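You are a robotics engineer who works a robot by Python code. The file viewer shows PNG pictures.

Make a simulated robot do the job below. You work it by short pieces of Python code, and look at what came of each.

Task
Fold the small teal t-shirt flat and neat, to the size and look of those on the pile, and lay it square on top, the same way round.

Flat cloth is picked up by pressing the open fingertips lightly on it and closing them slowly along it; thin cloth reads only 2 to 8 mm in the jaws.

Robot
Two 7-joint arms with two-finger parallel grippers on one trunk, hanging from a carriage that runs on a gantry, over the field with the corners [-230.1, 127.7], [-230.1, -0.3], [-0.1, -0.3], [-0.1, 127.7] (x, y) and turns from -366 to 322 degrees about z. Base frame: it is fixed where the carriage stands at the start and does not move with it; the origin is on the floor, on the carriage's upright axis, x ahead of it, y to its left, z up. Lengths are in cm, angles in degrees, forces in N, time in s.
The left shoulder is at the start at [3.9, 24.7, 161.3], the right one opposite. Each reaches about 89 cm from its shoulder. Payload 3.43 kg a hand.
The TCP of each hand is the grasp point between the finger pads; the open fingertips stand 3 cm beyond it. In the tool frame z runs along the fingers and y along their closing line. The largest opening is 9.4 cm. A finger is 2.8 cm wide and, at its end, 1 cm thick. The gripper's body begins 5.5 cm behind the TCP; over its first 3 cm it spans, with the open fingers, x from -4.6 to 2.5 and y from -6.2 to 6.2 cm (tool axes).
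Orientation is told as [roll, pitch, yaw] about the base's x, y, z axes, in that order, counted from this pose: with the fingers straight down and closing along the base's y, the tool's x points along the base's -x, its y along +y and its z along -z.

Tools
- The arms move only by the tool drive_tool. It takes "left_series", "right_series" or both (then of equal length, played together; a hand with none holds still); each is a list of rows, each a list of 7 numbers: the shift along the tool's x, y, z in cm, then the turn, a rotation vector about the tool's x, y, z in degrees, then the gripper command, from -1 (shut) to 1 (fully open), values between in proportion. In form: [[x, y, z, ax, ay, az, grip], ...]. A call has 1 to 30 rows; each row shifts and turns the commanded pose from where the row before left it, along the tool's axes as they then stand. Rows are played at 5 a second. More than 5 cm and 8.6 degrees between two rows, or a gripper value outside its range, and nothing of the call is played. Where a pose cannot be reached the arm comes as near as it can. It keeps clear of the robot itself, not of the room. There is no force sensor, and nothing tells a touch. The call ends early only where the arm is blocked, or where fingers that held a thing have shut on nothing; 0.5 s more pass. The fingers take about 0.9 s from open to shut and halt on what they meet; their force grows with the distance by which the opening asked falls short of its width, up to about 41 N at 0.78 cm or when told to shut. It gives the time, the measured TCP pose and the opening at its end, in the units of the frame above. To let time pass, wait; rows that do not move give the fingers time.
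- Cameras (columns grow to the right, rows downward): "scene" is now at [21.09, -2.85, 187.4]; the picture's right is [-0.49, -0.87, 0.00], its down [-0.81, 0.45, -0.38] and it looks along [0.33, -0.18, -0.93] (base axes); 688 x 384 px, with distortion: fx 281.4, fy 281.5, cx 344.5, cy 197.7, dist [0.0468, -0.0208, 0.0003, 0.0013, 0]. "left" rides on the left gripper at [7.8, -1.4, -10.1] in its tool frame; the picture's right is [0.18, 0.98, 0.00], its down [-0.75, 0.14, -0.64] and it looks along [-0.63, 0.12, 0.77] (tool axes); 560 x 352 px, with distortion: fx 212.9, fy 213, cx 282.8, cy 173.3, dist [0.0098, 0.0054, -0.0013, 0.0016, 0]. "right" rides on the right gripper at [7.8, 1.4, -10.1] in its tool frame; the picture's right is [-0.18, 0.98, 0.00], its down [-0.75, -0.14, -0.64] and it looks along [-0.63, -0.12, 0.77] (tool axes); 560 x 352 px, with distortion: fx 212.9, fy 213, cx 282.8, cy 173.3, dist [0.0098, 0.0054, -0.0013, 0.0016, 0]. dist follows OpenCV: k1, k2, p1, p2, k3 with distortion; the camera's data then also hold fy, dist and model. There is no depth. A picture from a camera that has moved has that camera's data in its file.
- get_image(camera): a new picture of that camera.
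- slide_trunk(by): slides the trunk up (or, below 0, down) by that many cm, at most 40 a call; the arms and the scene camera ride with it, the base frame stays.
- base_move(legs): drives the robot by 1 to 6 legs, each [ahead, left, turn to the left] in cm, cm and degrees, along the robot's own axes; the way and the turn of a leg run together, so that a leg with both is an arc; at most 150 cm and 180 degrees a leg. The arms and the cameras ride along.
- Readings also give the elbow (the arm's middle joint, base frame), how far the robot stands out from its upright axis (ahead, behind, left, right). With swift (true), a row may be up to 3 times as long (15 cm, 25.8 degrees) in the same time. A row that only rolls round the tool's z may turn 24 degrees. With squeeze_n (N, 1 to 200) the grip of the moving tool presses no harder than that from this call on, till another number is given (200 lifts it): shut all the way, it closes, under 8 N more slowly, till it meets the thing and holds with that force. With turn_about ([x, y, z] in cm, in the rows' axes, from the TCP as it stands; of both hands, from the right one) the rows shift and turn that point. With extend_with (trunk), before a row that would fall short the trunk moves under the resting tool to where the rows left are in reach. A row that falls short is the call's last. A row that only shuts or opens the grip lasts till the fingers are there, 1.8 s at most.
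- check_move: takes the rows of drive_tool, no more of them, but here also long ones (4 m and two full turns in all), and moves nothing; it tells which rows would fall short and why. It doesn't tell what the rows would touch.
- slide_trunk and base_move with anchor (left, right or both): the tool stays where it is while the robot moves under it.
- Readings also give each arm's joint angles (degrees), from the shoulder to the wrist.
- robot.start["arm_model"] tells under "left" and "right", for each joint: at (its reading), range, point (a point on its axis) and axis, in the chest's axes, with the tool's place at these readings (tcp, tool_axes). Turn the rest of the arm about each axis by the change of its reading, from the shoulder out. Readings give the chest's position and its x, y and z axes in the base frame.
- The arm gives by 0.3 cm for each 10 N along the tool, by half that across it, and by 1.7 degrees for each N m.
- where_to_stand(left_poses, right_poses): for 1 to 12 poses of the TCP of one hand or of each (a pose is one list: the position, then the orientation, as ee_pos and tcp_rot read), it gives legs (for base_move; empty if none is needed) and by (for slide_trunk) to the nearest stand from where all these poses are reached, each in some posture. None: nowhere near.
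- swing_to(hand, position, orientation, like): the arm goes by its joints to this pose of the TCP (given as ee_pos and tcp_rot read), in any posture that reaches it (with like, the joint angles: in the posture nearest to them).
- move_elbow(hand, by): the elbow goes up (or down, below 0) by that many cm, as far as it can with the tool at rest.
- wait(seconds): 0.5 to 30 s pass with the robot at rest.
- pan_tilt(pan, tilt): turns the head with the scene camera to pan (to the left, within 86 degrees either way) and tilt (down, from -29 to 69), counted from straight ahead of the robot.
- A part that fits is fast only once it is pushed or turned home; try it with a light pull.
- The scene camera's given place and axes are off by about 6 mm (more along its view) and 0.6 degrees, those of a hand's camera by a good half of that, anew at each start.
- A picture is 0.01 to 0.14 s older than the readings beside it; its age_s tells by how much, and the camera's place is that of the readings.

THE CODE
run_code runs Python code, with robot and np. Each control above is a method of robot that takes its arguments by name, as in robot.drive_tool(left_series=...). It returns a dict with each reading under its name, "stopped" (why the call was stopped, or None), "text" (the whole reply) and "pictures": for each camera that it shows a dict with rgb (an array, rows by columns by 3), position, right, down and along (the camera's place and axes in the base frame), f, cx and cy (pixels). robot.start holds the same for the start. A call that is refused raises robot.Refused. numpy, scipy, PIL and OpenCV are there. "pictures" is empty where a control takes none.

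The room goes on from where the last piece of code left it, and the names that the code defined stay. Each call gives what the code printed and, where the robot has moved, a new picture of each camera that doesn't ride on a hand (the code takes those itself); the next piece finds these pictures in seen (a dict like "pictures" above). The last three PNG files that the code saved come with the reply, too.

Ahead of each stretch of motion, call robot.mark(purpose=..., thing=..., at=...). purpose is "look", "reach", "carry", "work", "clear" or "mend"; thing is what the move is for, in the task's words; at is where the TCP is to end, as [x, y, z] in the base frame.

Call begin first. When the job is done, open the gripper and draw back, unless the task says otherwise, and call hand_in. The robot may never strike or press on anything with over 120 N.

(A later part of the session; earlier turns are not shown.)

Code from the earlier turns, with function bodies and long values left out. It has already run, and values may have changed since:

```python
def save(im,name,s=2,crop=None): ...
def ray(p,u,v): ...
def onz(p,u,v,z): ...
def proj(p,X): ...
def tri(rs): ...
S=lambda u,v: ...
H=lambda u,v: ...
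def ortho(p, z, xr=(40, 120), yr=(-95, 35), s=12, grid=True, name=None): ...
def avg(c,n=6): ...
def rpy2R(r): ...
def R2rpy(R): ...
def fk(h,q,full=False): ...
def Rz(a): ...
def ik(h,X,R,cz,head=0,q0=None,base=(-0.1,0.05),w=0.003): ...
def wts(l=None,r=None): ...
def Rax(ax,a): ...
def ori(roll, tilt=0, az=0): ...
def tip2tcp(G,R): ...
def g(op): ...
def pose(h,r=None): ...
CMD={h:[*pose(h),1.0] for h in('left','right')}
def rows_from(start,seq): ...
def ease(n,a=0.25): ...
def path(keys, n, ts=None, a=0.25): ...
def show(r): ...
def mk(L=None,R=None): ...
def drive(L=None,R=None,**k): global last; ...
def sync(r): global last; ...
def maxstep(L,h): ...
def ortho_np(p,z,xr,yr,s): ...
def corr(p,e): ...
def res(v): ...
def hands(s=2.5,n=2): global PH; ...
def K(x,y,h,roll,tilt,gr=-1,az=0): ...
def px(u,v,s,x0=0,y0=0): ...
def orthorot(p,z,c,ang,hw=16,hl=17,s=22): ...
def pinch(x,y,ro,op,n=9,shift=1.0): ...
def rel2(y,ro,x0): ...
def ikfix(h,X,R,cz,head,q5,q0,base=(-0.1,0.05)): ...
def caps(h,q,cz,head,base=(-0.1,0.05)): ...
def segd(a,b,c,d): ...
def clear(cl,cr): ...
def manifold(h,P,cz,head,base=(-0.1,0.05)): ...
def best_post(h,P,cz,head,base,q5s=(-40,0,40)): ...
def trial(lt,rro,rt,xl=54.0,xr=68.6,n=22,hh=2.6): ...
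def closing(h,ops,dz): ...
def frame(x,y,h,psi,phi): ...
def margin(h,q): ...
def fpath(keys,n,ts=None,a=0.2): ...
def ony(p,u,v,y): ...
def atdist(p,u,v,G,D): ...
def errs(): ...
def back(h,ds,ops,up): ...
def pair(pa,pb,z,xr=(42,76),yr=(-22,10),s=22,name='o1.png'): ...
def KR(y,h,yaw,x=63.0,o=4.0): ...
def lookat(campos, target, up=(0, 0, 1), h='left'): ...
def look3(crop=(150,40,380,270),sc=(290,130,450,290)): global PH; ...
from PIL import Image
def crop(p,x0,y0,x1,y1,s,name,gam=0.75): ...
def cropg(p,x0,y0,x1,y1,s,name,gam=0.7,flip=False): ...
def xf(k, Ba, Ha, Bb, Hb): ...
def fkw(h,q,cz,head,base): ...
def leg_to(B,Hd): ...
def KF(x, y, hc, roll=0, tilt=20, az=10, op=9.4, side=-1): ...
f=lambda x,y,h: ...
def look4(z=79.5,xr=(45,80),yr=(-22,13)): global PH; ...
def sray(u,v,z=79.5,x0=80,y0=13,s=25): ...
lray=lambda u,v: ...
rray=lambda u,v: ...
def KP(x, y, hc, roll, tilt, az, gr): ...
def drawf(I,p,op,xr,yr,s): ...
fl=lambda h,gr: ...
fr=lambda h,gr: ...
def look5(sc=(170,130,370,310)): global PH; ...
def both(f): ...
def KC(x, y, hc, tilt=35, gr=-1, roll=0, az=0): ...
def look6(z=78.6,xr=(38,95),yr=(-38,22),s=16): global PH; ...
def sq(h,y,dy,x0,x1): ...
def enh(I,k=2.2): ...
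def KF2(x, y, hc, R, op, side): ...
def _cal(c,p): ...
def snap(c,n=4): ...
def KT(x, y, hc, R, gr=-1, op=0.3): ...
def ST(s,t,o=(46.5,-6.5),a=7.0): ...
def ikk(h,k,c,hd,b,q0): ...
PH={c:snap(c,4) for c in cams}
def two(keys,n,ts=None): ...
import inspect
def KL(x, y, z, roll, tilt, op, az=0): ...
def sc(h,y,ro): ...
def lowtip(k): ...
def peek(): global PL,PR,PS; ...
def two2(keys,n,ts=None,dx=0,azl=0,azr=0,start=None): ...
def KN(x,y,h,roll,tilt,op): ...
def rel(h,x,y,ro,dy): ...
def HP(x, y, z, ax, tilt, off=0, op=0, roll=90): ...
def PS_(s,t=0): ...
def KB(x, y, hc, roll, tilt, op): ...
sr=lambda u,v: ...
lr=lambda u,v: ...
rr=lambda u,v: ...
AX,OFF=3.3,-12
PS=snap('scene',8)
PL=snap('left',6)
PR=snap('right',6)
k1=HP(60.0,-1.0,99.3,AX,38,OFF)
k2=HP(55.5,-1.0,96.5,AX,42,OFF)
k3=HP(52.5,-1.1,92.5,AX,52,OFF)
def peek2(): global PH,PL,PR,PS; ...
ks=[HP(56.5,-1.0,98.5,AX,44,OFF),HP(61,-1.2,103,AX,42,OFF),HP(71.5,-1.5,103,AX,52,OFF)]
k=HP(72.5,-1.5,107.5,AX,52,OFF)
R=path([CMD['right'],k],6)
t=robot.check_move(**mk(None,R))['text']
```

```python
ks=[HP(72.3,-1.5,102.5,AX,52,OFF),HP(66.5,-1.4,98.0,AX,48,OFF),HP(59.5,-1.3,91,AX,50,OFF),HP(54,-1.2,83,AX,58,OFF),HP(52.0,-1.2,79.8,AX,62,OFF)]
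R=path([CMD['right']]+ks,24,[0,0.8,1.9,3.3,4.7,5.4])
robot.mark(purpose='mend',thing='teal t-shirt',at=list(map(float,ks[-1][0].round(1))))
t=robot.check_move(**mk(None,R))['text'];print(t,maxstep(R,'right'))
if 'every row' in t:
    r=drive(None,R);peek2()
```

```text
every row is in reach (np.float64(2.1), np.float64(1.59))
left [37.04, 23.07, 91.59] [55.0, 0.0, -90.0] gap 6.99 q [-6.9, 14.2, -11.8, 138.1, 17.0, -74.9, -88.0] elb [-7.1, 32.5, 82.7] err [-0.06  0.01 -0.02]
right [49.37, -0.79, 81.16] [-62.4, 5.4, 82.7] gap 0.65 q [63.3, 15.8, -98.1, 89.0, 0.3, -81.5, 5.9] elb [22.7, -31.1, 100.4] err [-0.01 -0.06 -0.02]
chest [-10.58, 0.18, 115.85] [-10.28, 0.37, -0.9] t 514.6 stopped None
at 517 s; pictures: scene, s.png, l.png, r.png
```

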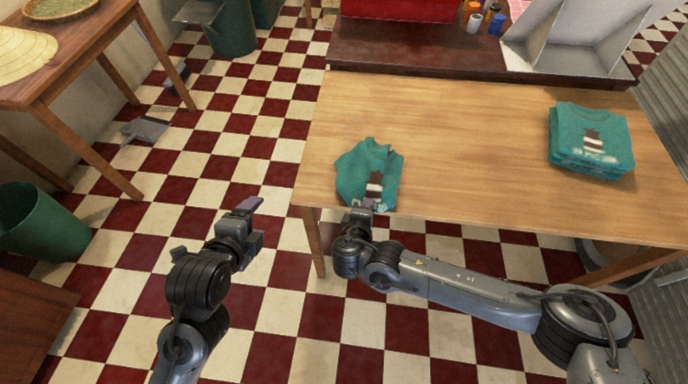

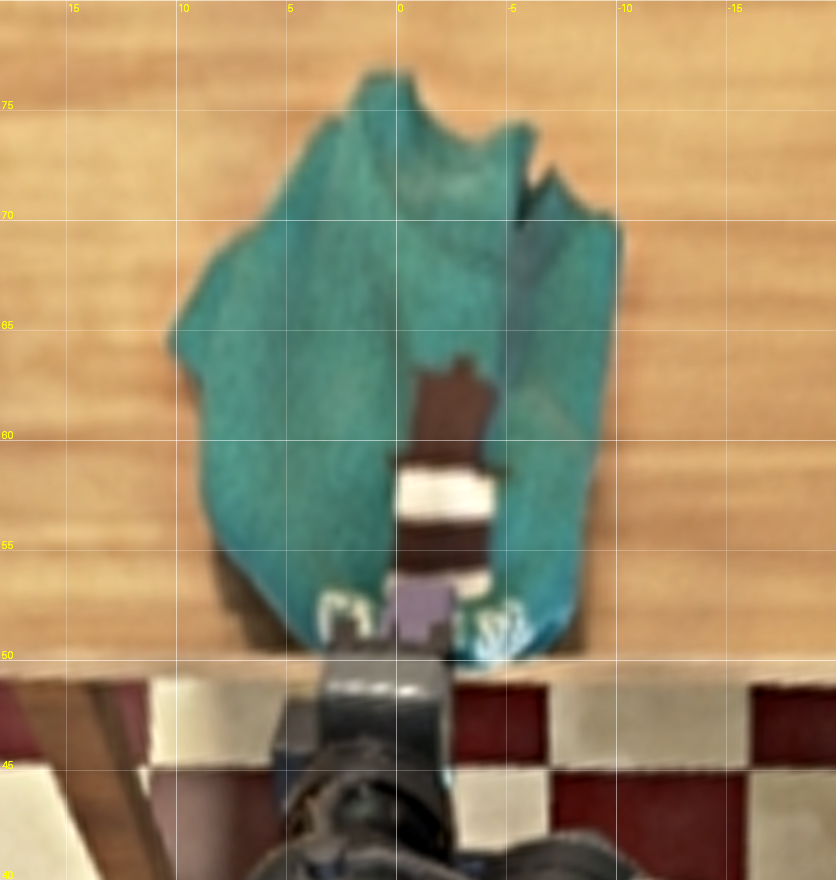

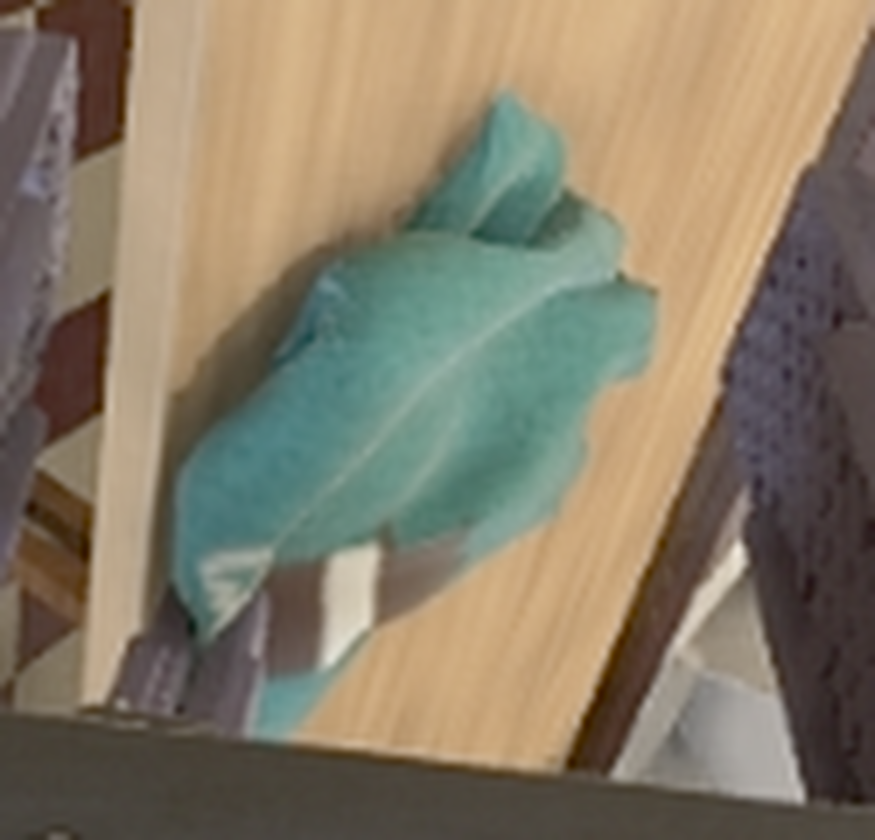

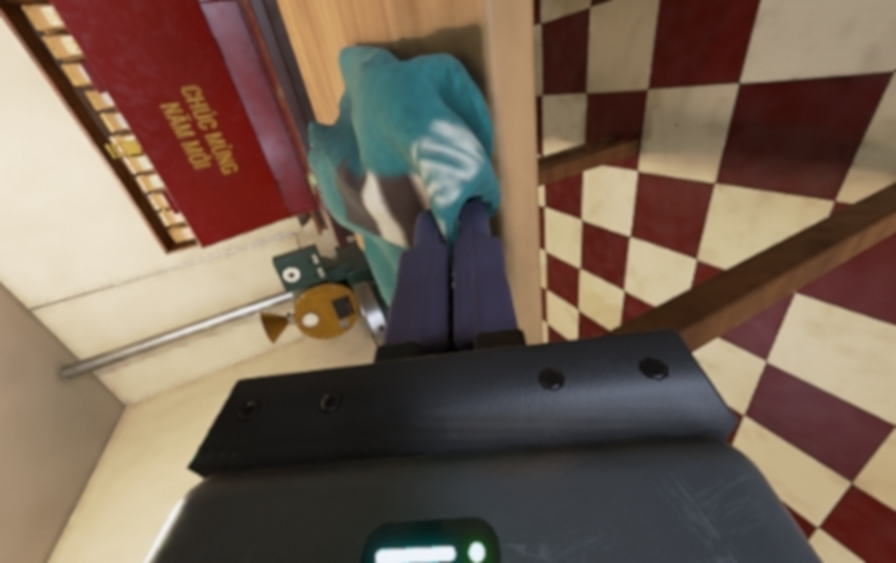

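```python
k0=CMD['right']
ks=[HP(52.0,-1.2,79.6,AX,62,OFF,3.2),HP(47.5,-1.0,81.3,AX,60,OFF,4.5),KB(46,-5,10,90,50,6),KB(52,-11,14,90,35,7)]
R=path([k0]+ks,20,[0,1,2,3.4,4.6])
L=path([CMD['left'],KB(44,19,12,-90,45,7),KB(52,13,14,-90,35,7)],20)
robot.mark(purpose='clear',thing='teal t-shirt',at=list(map(float,ks[-1][0].round(1))))
t=robot.check_move(**mk(L,R))['text'];print(t,maxstep(R,'right'))
if 'every row' in t:
    r=drive(L,R);look6(z=79.5,xr=(42,85),yr=(-22,20),s=20)
```

```text
every row is in reach (np.float64(2.44), np.float64(3.56))
left [53.87, 12.97, 97.14] [35.2, -0.1, -89.8] gap 6.99 q [37.5, 1.7, -20.5, 97.6, 12.3, -99.5, -81.0] elb [16.6, 24.4, 90.7] err [-0.1  -0.03 -0.1 ]
right [53.93, -11.02, 97.2] [-35.0, 0.1, 90.1] gap 6.99 q [38.1, -4.6, -12.7, 94.6, -21.6, -99.1, -56.3] elb [16.4, -21.4, 91.2] err [-0.04 -0.02 -0.04]
chest [-10.61, 0.18, 115.85] [-10.29, 0.37, -0.9] t 521.1 stopped None
at 521 s; pictures: scene, l.png, r.png, s.png
```

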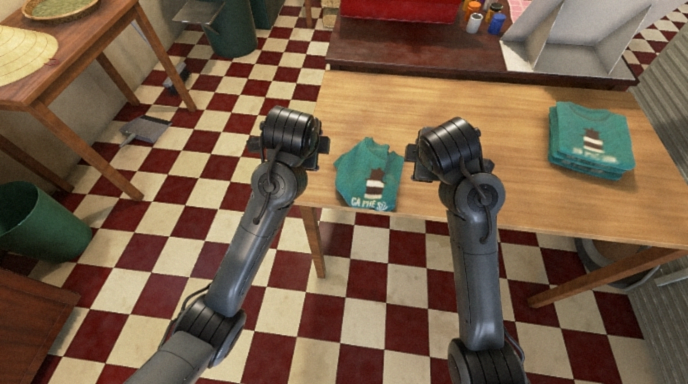

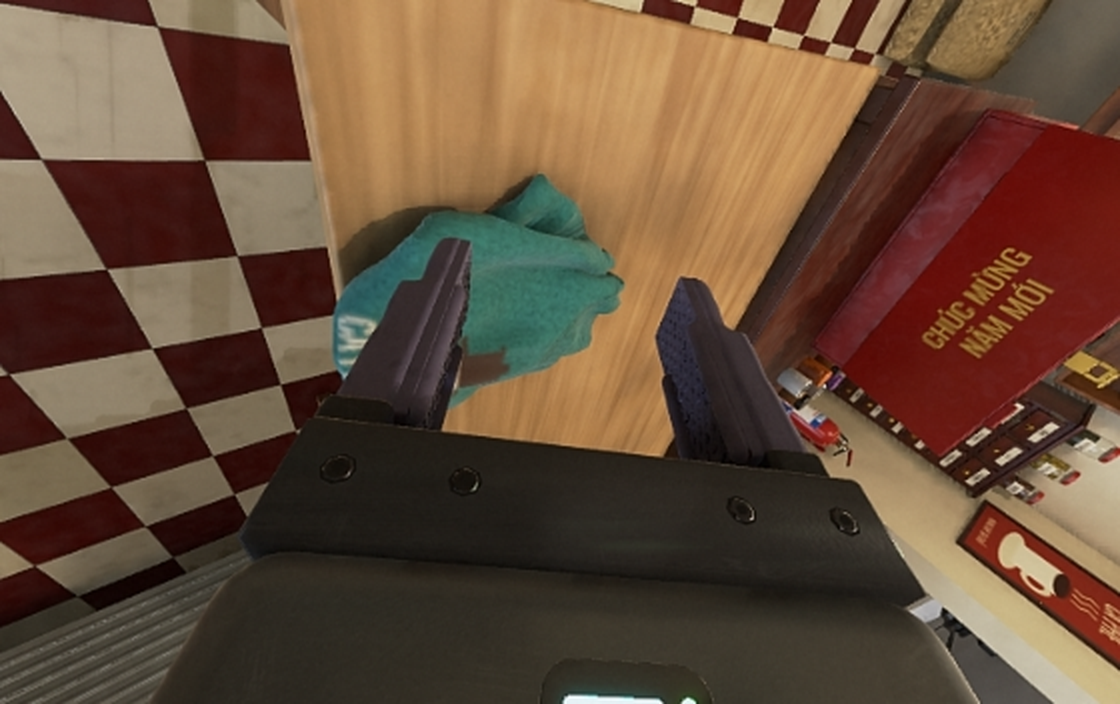

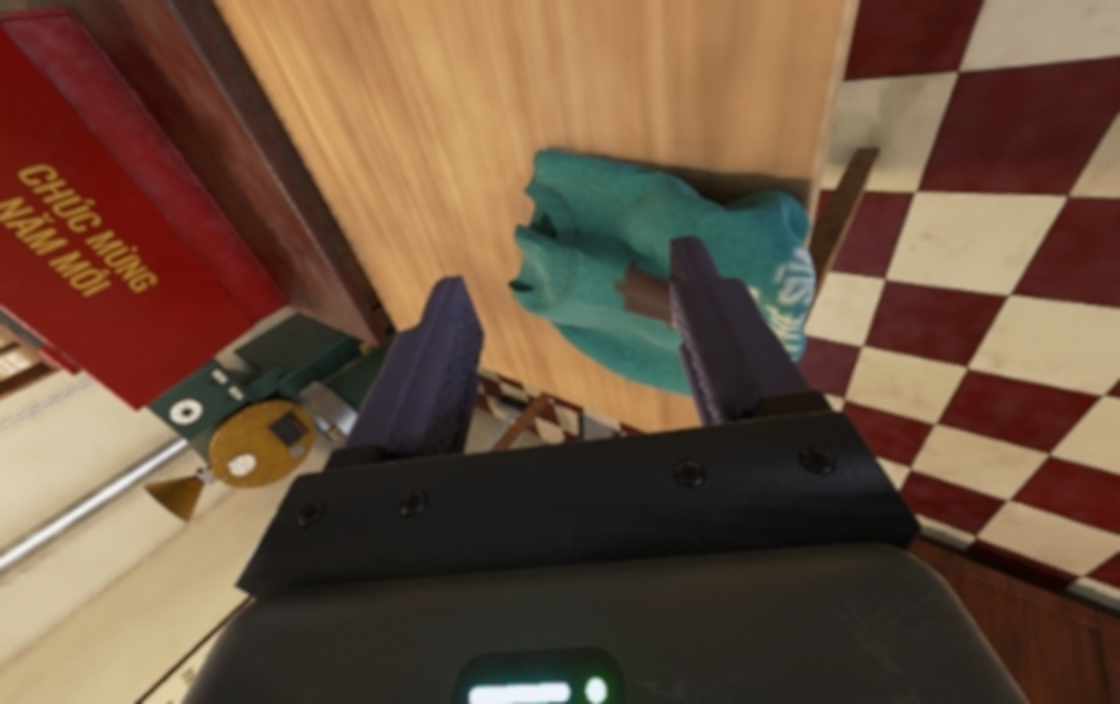

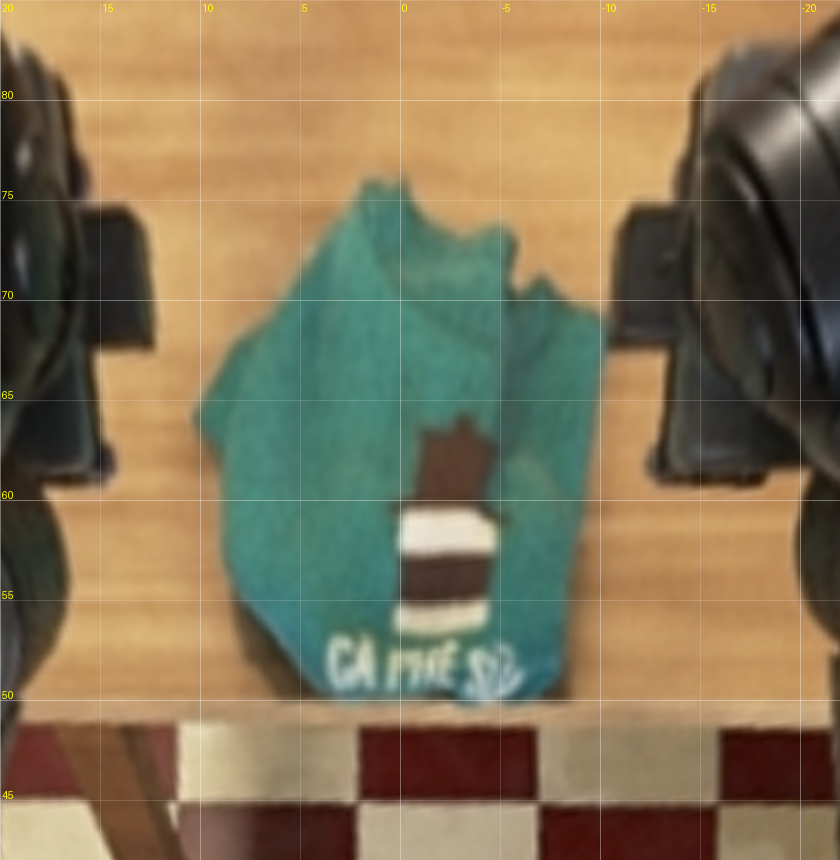

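```python
PL=snap('left',8);PR=snap('right',8);PS=snap('scene',8);PH=dict(scene=PS,left=PL,right=PR)
cropg(PL,205,78,325,205,8,'l.png',0.7)
cropg(PR,245,65,415,205,6,'r.png',0.7)
cropg(PS,328,130,412,218,11,'s.png',0.75)
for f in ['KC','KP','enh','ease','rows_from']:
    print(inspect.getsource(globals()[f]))
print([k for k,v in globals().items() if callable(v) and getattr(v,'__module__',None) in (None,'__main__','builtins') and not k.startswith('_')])
```

```text
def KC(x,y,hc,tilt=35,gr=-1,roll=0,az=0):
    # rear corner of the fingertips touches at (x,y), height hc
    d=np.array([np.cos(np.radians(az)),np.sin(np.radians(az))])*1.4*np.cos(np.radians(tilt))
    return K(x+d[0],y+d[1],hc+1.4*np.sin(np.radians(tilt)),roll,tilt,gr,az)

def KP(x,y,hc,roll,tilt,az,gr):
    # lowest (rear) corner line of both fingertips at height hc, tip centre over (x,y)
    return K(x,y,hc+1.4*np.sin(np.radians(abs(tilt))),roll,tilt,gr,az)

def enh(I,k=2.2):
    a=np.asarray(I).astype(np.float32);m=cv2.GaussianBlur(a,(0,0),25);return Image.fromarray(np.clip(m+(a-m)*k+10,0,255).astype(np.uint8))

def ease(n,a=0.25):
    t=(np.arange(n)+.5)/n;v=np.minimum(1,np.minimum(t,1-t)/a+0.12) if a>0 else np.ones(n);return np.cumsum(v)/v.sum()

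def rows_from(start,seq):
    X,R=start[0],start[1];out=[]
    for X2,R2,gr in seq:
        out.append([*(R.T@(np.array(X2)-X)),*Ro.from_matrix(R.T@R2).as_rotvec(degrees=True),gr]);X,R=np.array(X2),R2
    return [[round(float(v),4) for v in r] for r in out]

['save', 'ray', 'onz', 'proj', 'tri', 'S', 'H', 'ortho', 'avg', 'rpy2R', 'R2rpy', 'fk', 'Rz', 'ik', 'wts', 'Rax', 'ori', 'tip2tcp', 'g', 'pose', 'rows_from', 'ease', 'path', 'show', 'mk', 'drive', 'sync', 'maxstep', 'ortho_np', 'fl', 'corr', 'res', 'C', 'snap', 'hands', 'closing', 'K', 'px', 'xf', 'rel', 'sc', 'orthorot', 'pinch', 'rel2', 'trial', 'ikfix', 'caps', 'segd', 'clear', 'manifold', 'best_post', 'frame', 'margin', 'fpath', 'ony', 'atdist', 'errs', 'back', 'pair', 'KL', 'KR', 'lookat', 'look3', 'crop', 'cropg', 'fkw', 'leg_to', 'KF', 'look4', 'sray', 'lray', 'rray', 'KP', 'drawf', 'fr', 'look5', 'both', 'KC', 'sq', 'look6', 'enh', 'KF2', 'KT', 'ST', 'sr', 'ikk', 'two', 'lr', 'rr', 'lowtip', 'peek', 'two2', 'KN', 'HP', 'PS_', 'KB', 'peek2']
at 521 s; pictures: l.png, r.png, s.png
```

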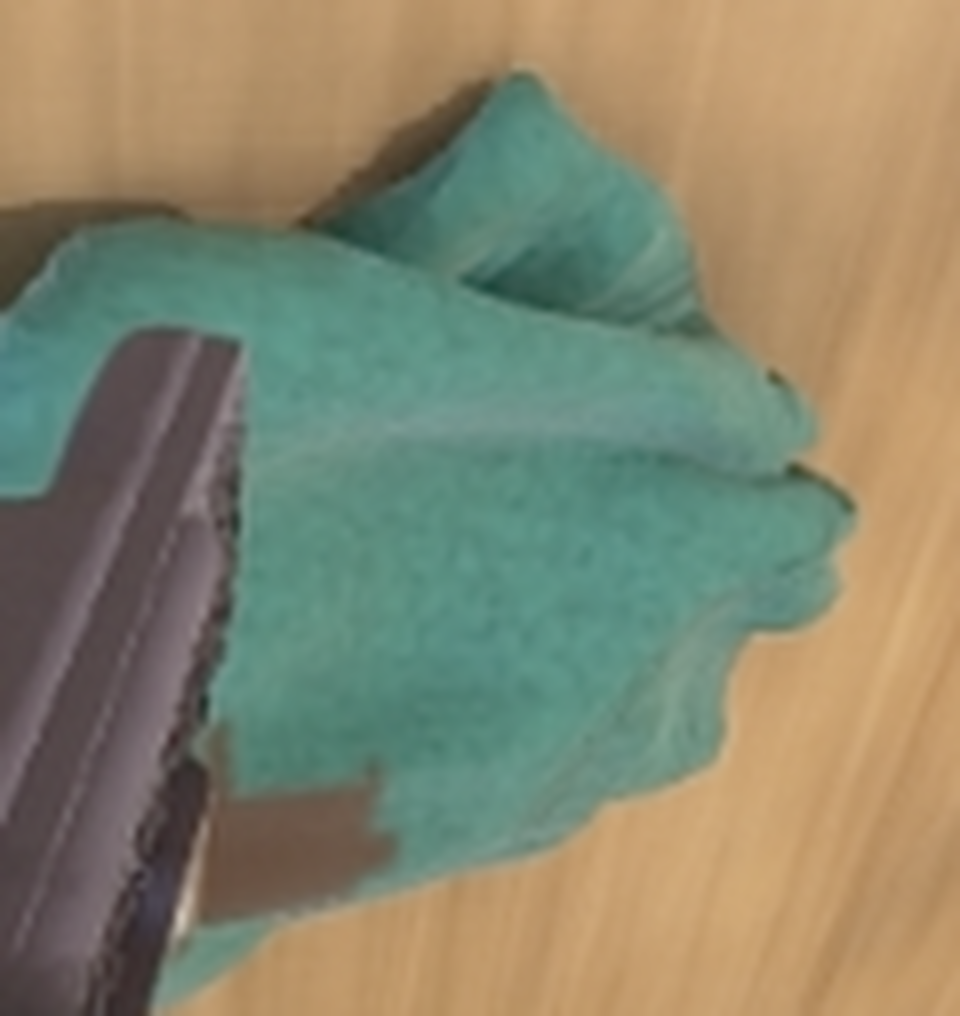

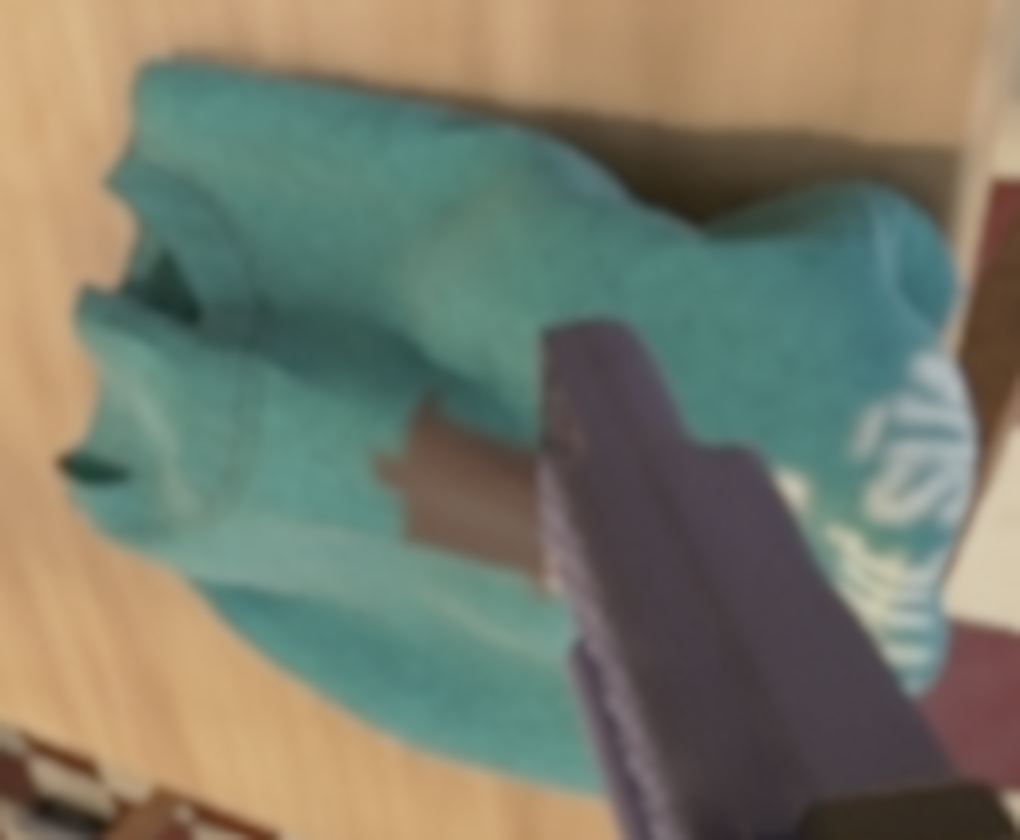

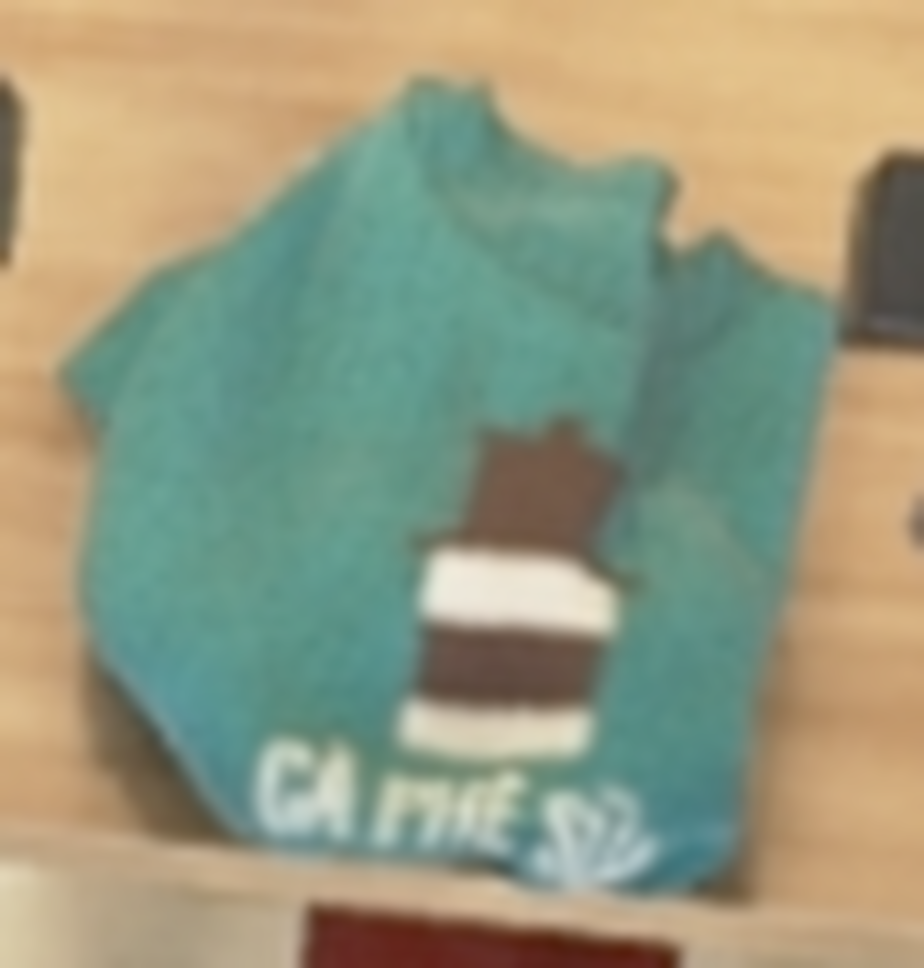

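```python
sr=lambda u,v: ray(PS,328+u/11,130+v/11)
lr=lambda u,v: ray(PL,205+u/8,78+v/8)
rr=lambda u,v: ray(PR,245+u/6,65+v/6)
for n,rs in dict(sleevetip=[lr(520,72),sr(60,372)],kink=[lr(665,200),sr(160,272)],junction=[lr(705,332),sr(235,238)],bump=[lr(800,400),sr(330,145)],neckL=[lr(855,512),sr(418,78)],neckL2=[lr(835,595),sr(485,88),rr(58,462)],
   Rcorner=[rr(150,62),sr(838,308)],Rneck=[rr(105,182),sr(720,232)],ridge=[rr(80,292),sr(665,165)],lid=[lr(400,848),sr(568,420),rr(378,465)],Lbulge=[lr(130,220),sr(82,590)]).items():
    X,e=tri(rs);print(n,X.round(1),e)
```

```text
sleevetip [65.3 10.4 78. ] [0.17, 0.17]
kink [68.6  8.  78.9] [0.25, 0.25]
junction [68.7  6.  80.6] [0.36, 0.36]
bump [72.3  3.8 80.4] [0.22, 0.22]
neckL [73.5  1.5 82. ] [0.16, 0.16]
neckL2 [72.9 -0.2 82.6] [0.24, 0.26, 0.04]
Rcorner [ 69.  -10.5  79.2] [0.04, 0.04]
Rneck [71.6 -7.3 79. ] [0.1, 0.1]
ridge [71.2 -5.4 81.7] [0.08, 0.08]
lid [61.1 -3.1 83.4] [0.3, 0.25, 0.11]
Lbulge [57.5  8.6 78.9] [0.13, 0.13]
at 521 s; pictures: none, as the robot has not moved
```

```python
robot.mark(purpose='mend',thing='shoulders of the teal t-shirt',at=[66.5,-0.3,85.5])
r=robot.base_move(legs=[leg_to((-0.25,0),0)]);sync(r)
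L=path([CMD['left'],KT(66.0,9.5,9,ori(-90,10),g(5),5),KT(66.1,8.3,4.0,ori(-90,0),g(4.4),4.4)],11)
R=path([CMD['right'],KT(66.8,-9.6,9,ori(90,10),g(5),5),KT(67.0,-9.0,4.0,ori(90,0),g(4.2),4.2)],11)
t=robot.check_move(**mk(L,R))['text'];print(t,maxstep(R,'right'),maxstep(L,'left'))
if 'every row' in t:
    r=drive(L,R);look6(z=79.5,xr=(42,85),yr=(-22,20),s=20)
```

```text
every row is in reach (np.float64(1.59), np.float64(5.6)) (np.float64(1.92), np.float64(5.58))
left [66.22, 8.25, 85.21] [-0.1, -0.2, -89.9] gap 4.37 q [53.2, -11.9, -11.2, 49.8, 8.9, -104.1, -82.6] elb [31.6, 17.2, 98.5] err [ 0.12 -0.05  0.01]
right [67.05, -8.95, 85.22] [-0.3, 0.0, 90.1] gap 4.29 q [54.9, -11.1, -3.3, 47.2, -16.8, -103.0, -62.6] elb [32.4, -17.8, 99.3] err [0.05 0.05 0.02]
chest [-0.6, 0.01, 115.85] [-0.54, 0.04, 0.4] t 525.6 stopped None
at 526 s; pictures: scene, l.png, r.png, s.png
```

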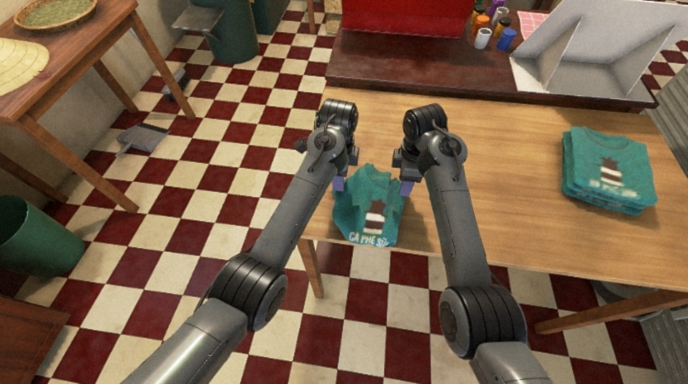

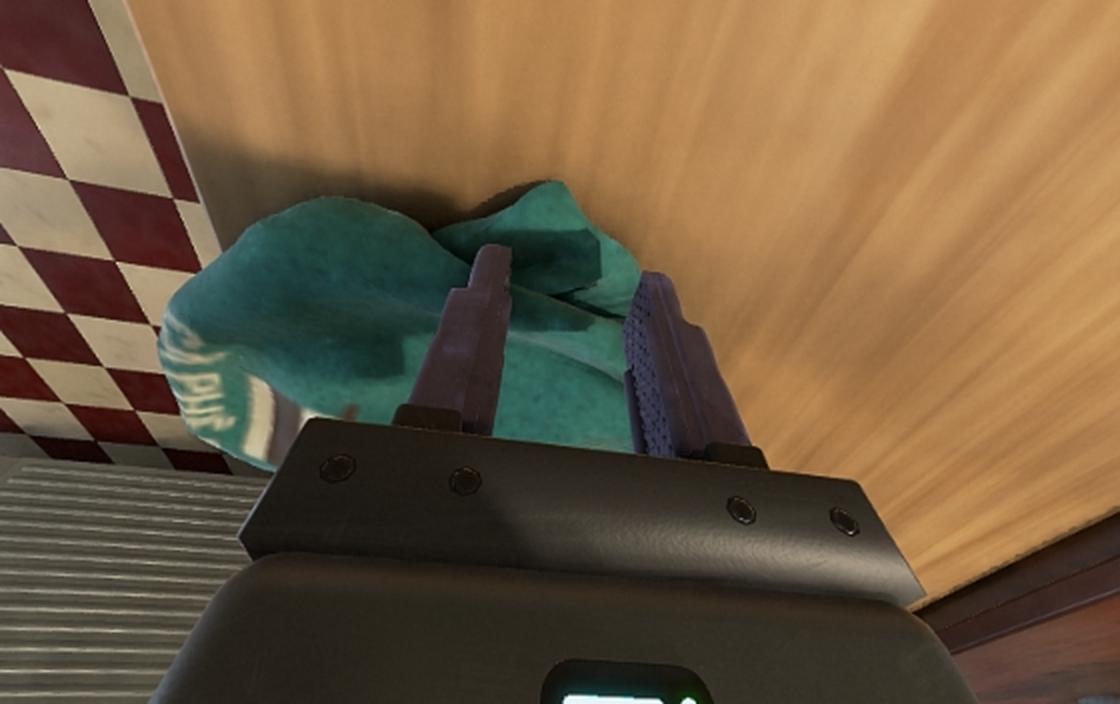

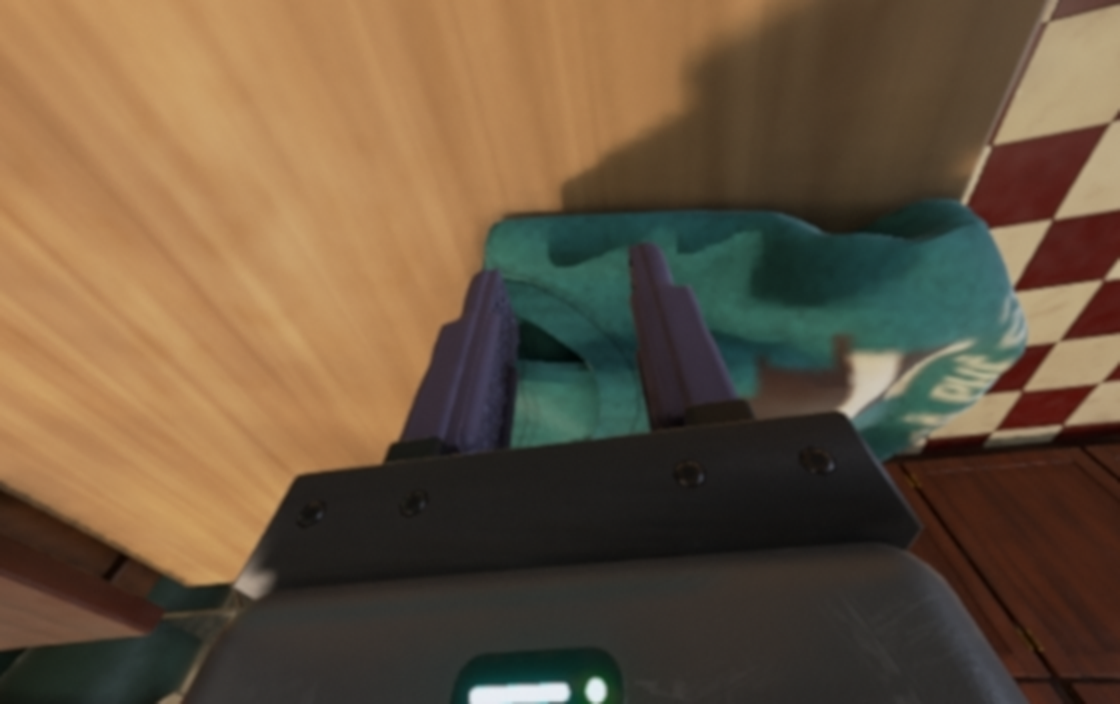

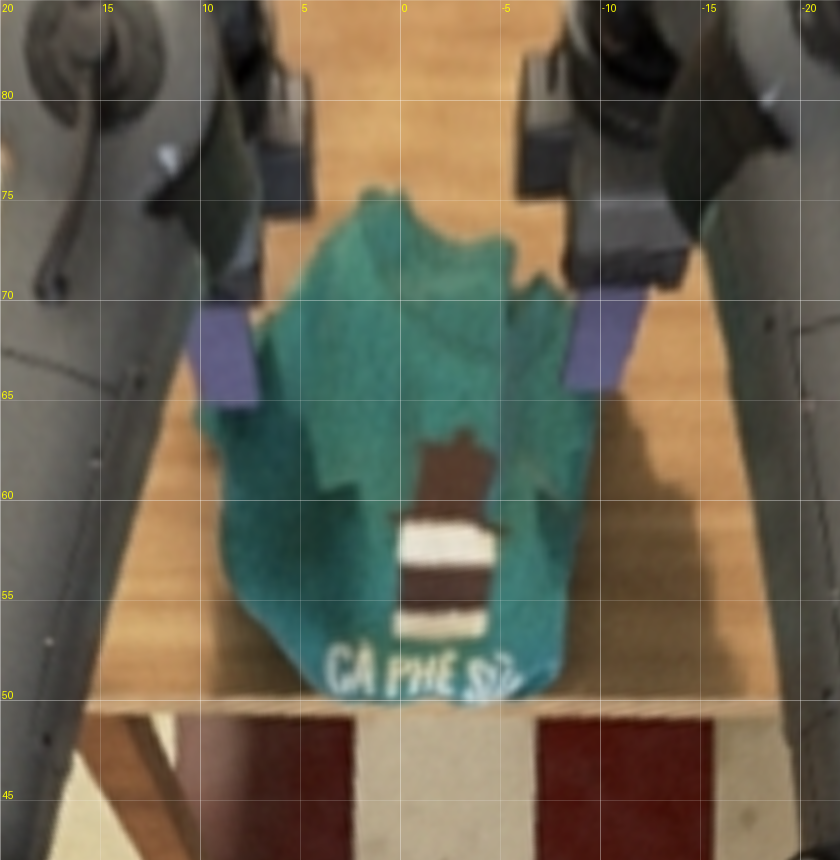

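```python
xr,yr2=(58,76),(-1,15)
A=enh(ortho(PH['left'],79.0,xr,yr2,40),1.8);drawf(A,(66.0,8.5,-90,0),4.4,xr,yr2,40)
yr3=(-16,0)
Bm=enh(ortho(PH['right'],79.3,xr,yr3,40),1.8);drawf(Bm,(67.0,-9.0,90,0),4.2,xr,yr3,40)
W=Image.new('RGB',(A.width+Bm.width,A.height));W.paste(A,(0,0));W.paste(Bm,(A.width,0));W.save('s.png')
```

```text
at 526 s; pictures: s.png
```

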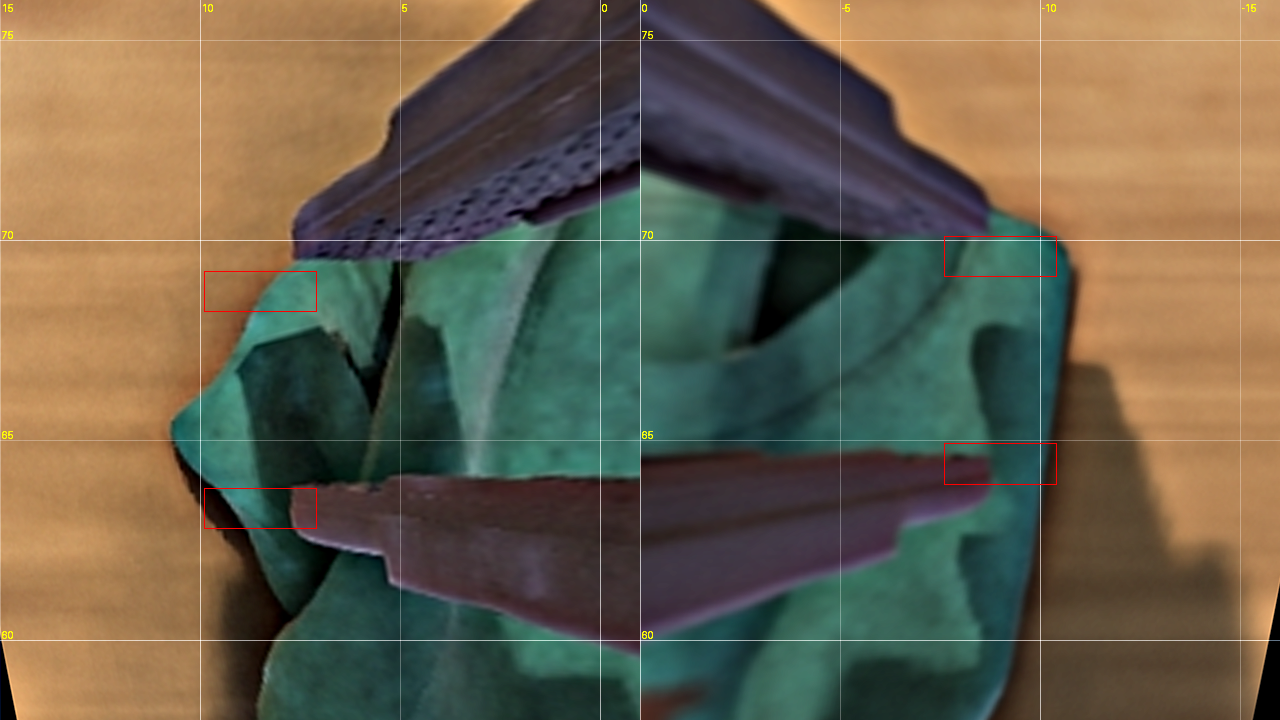

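```python
robot.mark(purpose='mend',thing='shoulders of the teal t-shirt',at=[66.4,-0.3,81.3])
def vp(h,x,y,ro,op,hc,n1=6,n2=8):
    Rr=ori(ro,0)
    s=path([CMD[h],KT(x,y,hc,Rr,g(op),op)],n1)
    for i,o in enumerate(list(np.linspace(op,1.3,n2+1)[1:])+[0,0,0]):
        s.append((s[n1-1][0]+np.array([0.003*(i+1),0,0]),Rr,g(o)))
    return s
L=vp('left',66.0,8.4,-90,4.4,0.05);R=vp('right',66.8,-9.0,90,4.2,0.1)
r=drive(L,R);look6(z=79.5,xr=(42,85),yr=(-22,20),s=20)
```

```text
left [66.26, 8.37, 81.59] [0.1, -0.2, -90.0] gap 0.49 q [51.5, -11.9, -10.7, 46.9, 7.9, -99.3, -82.1] elb [31.1, 17.2, 97.7] err [ 0.23 -0.03  0.34]
right [66.97, -8.97, 81.46] [-0.3, -0.3, 90.1] gap 0.49 q [53.2, -10.3, -4.5, 44.2, -16.8, -98.0, -62.3] elb [32.0, -18.2, 98.4] err [0.14 0.03 0.16]
chest [-0.52, 0.03, 115.85] [-0.54, 0.04, 0.4] t 536.5 stopped None
at 537 s; pictures: scene, l.png, r.png, s.png
```

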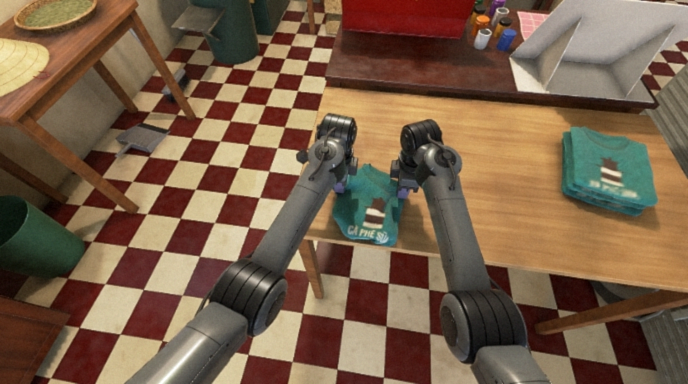

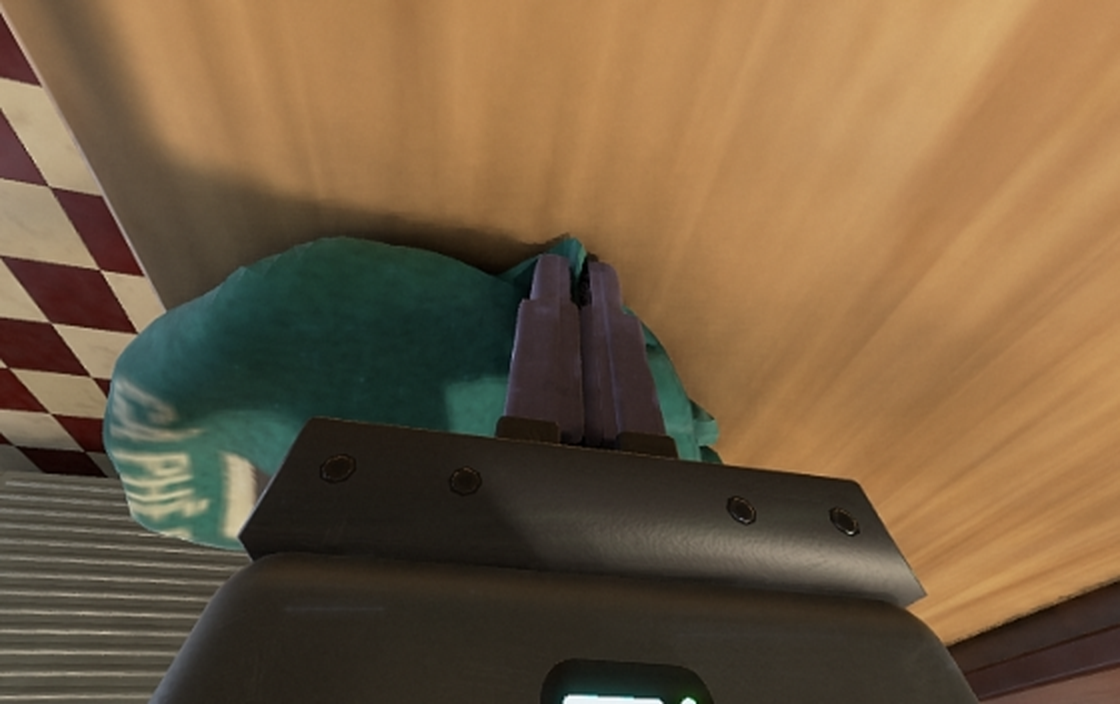

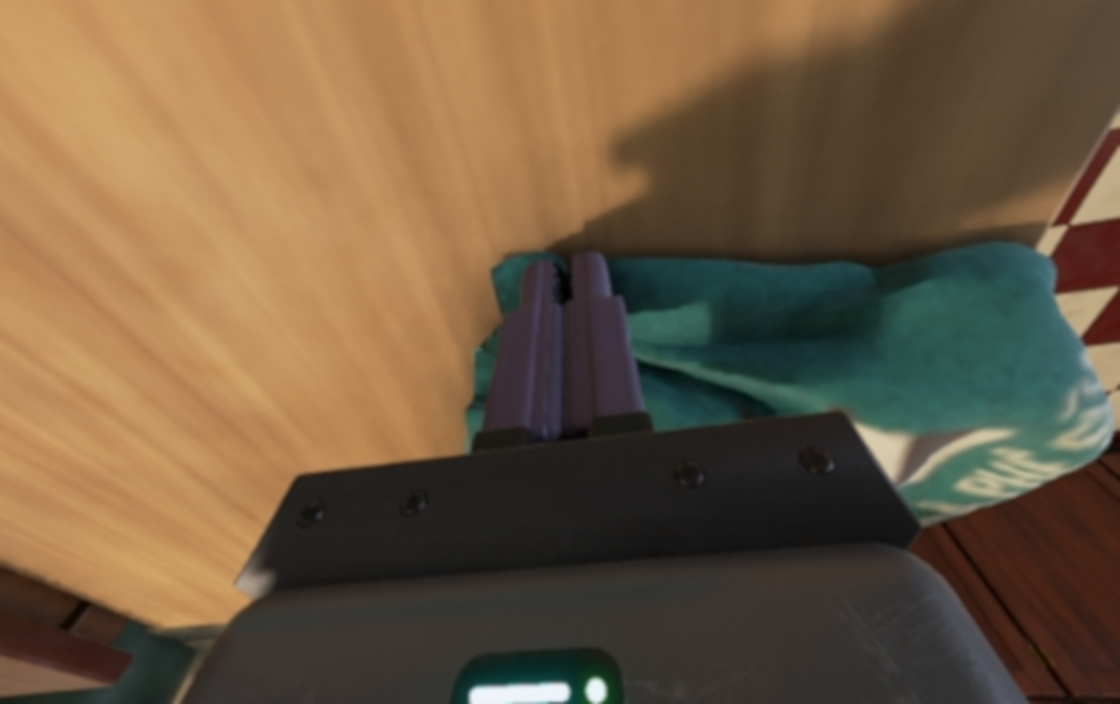

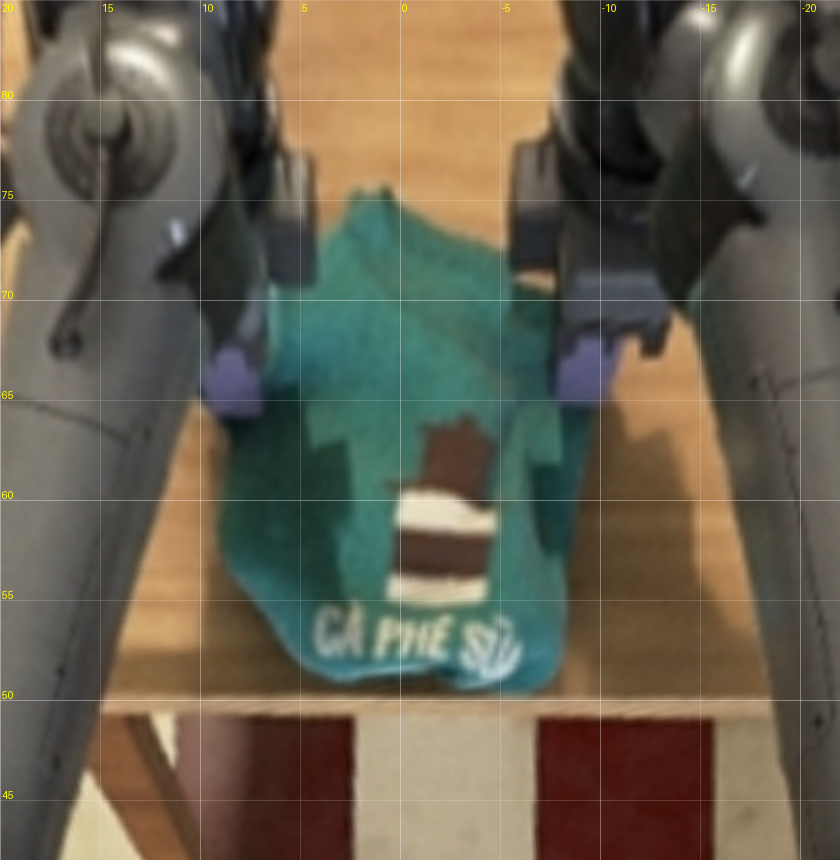

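```python
robot.mark(purpose='mend',thing='teal t-shirt',at=[62,-0.3,95])
L=path([CMD['left'],K(66,8.6,4,-90,6),K(63.5,9.3,14,-90,28)],11,[0,1,2.6])
R=path([CMD['right'],K(66.5,-9.1,4,90,6),K(63.5,-9.7,14,90,28)],11,[0,1,2.6])
t=robot.check_move(**mk(L,R))['text'];print(t,maxstep(R,'right'),maxstep(L,'left'))
if 'every row' in t:
    r=drive(L,R);look6(z=79.5,xr=(42,85),yr=(-22,20),s=20)
    cropg(PH['scene'],300,120,450,255,7,'s.png',0.7)
```

```text
every row is in reach (np.float64(2.16), np.float64(4.0)) (np.float64(2.13), np.float64(4.0))
left [62.19, 9.34, 94.86] [27.8, 0.1, -90.0] gap 0.42 q [38.8, -1.3, -24.8, 93.4, 14.0, -104.3, -79.2] elb [26.7, 22.6, 91.2] err [0.1  0.04 0.01]
right [62.14, -9.73, 94.89] [-27.8, -0.1, 90.1] gap 0.23 q [36.6, -7.5, -10.8, 93.8, -22.4, -104.9, -56.3] elb [25.9, -19.5, 90.7] err [ 0.05 -0.03  0.04]
chest [-0.58, 0.01, 115.82] [-0.54, 0.03, 0.4] t 539.2 stopped None
at 540 s; pictures: scene, l.png, r.png, s.png
```

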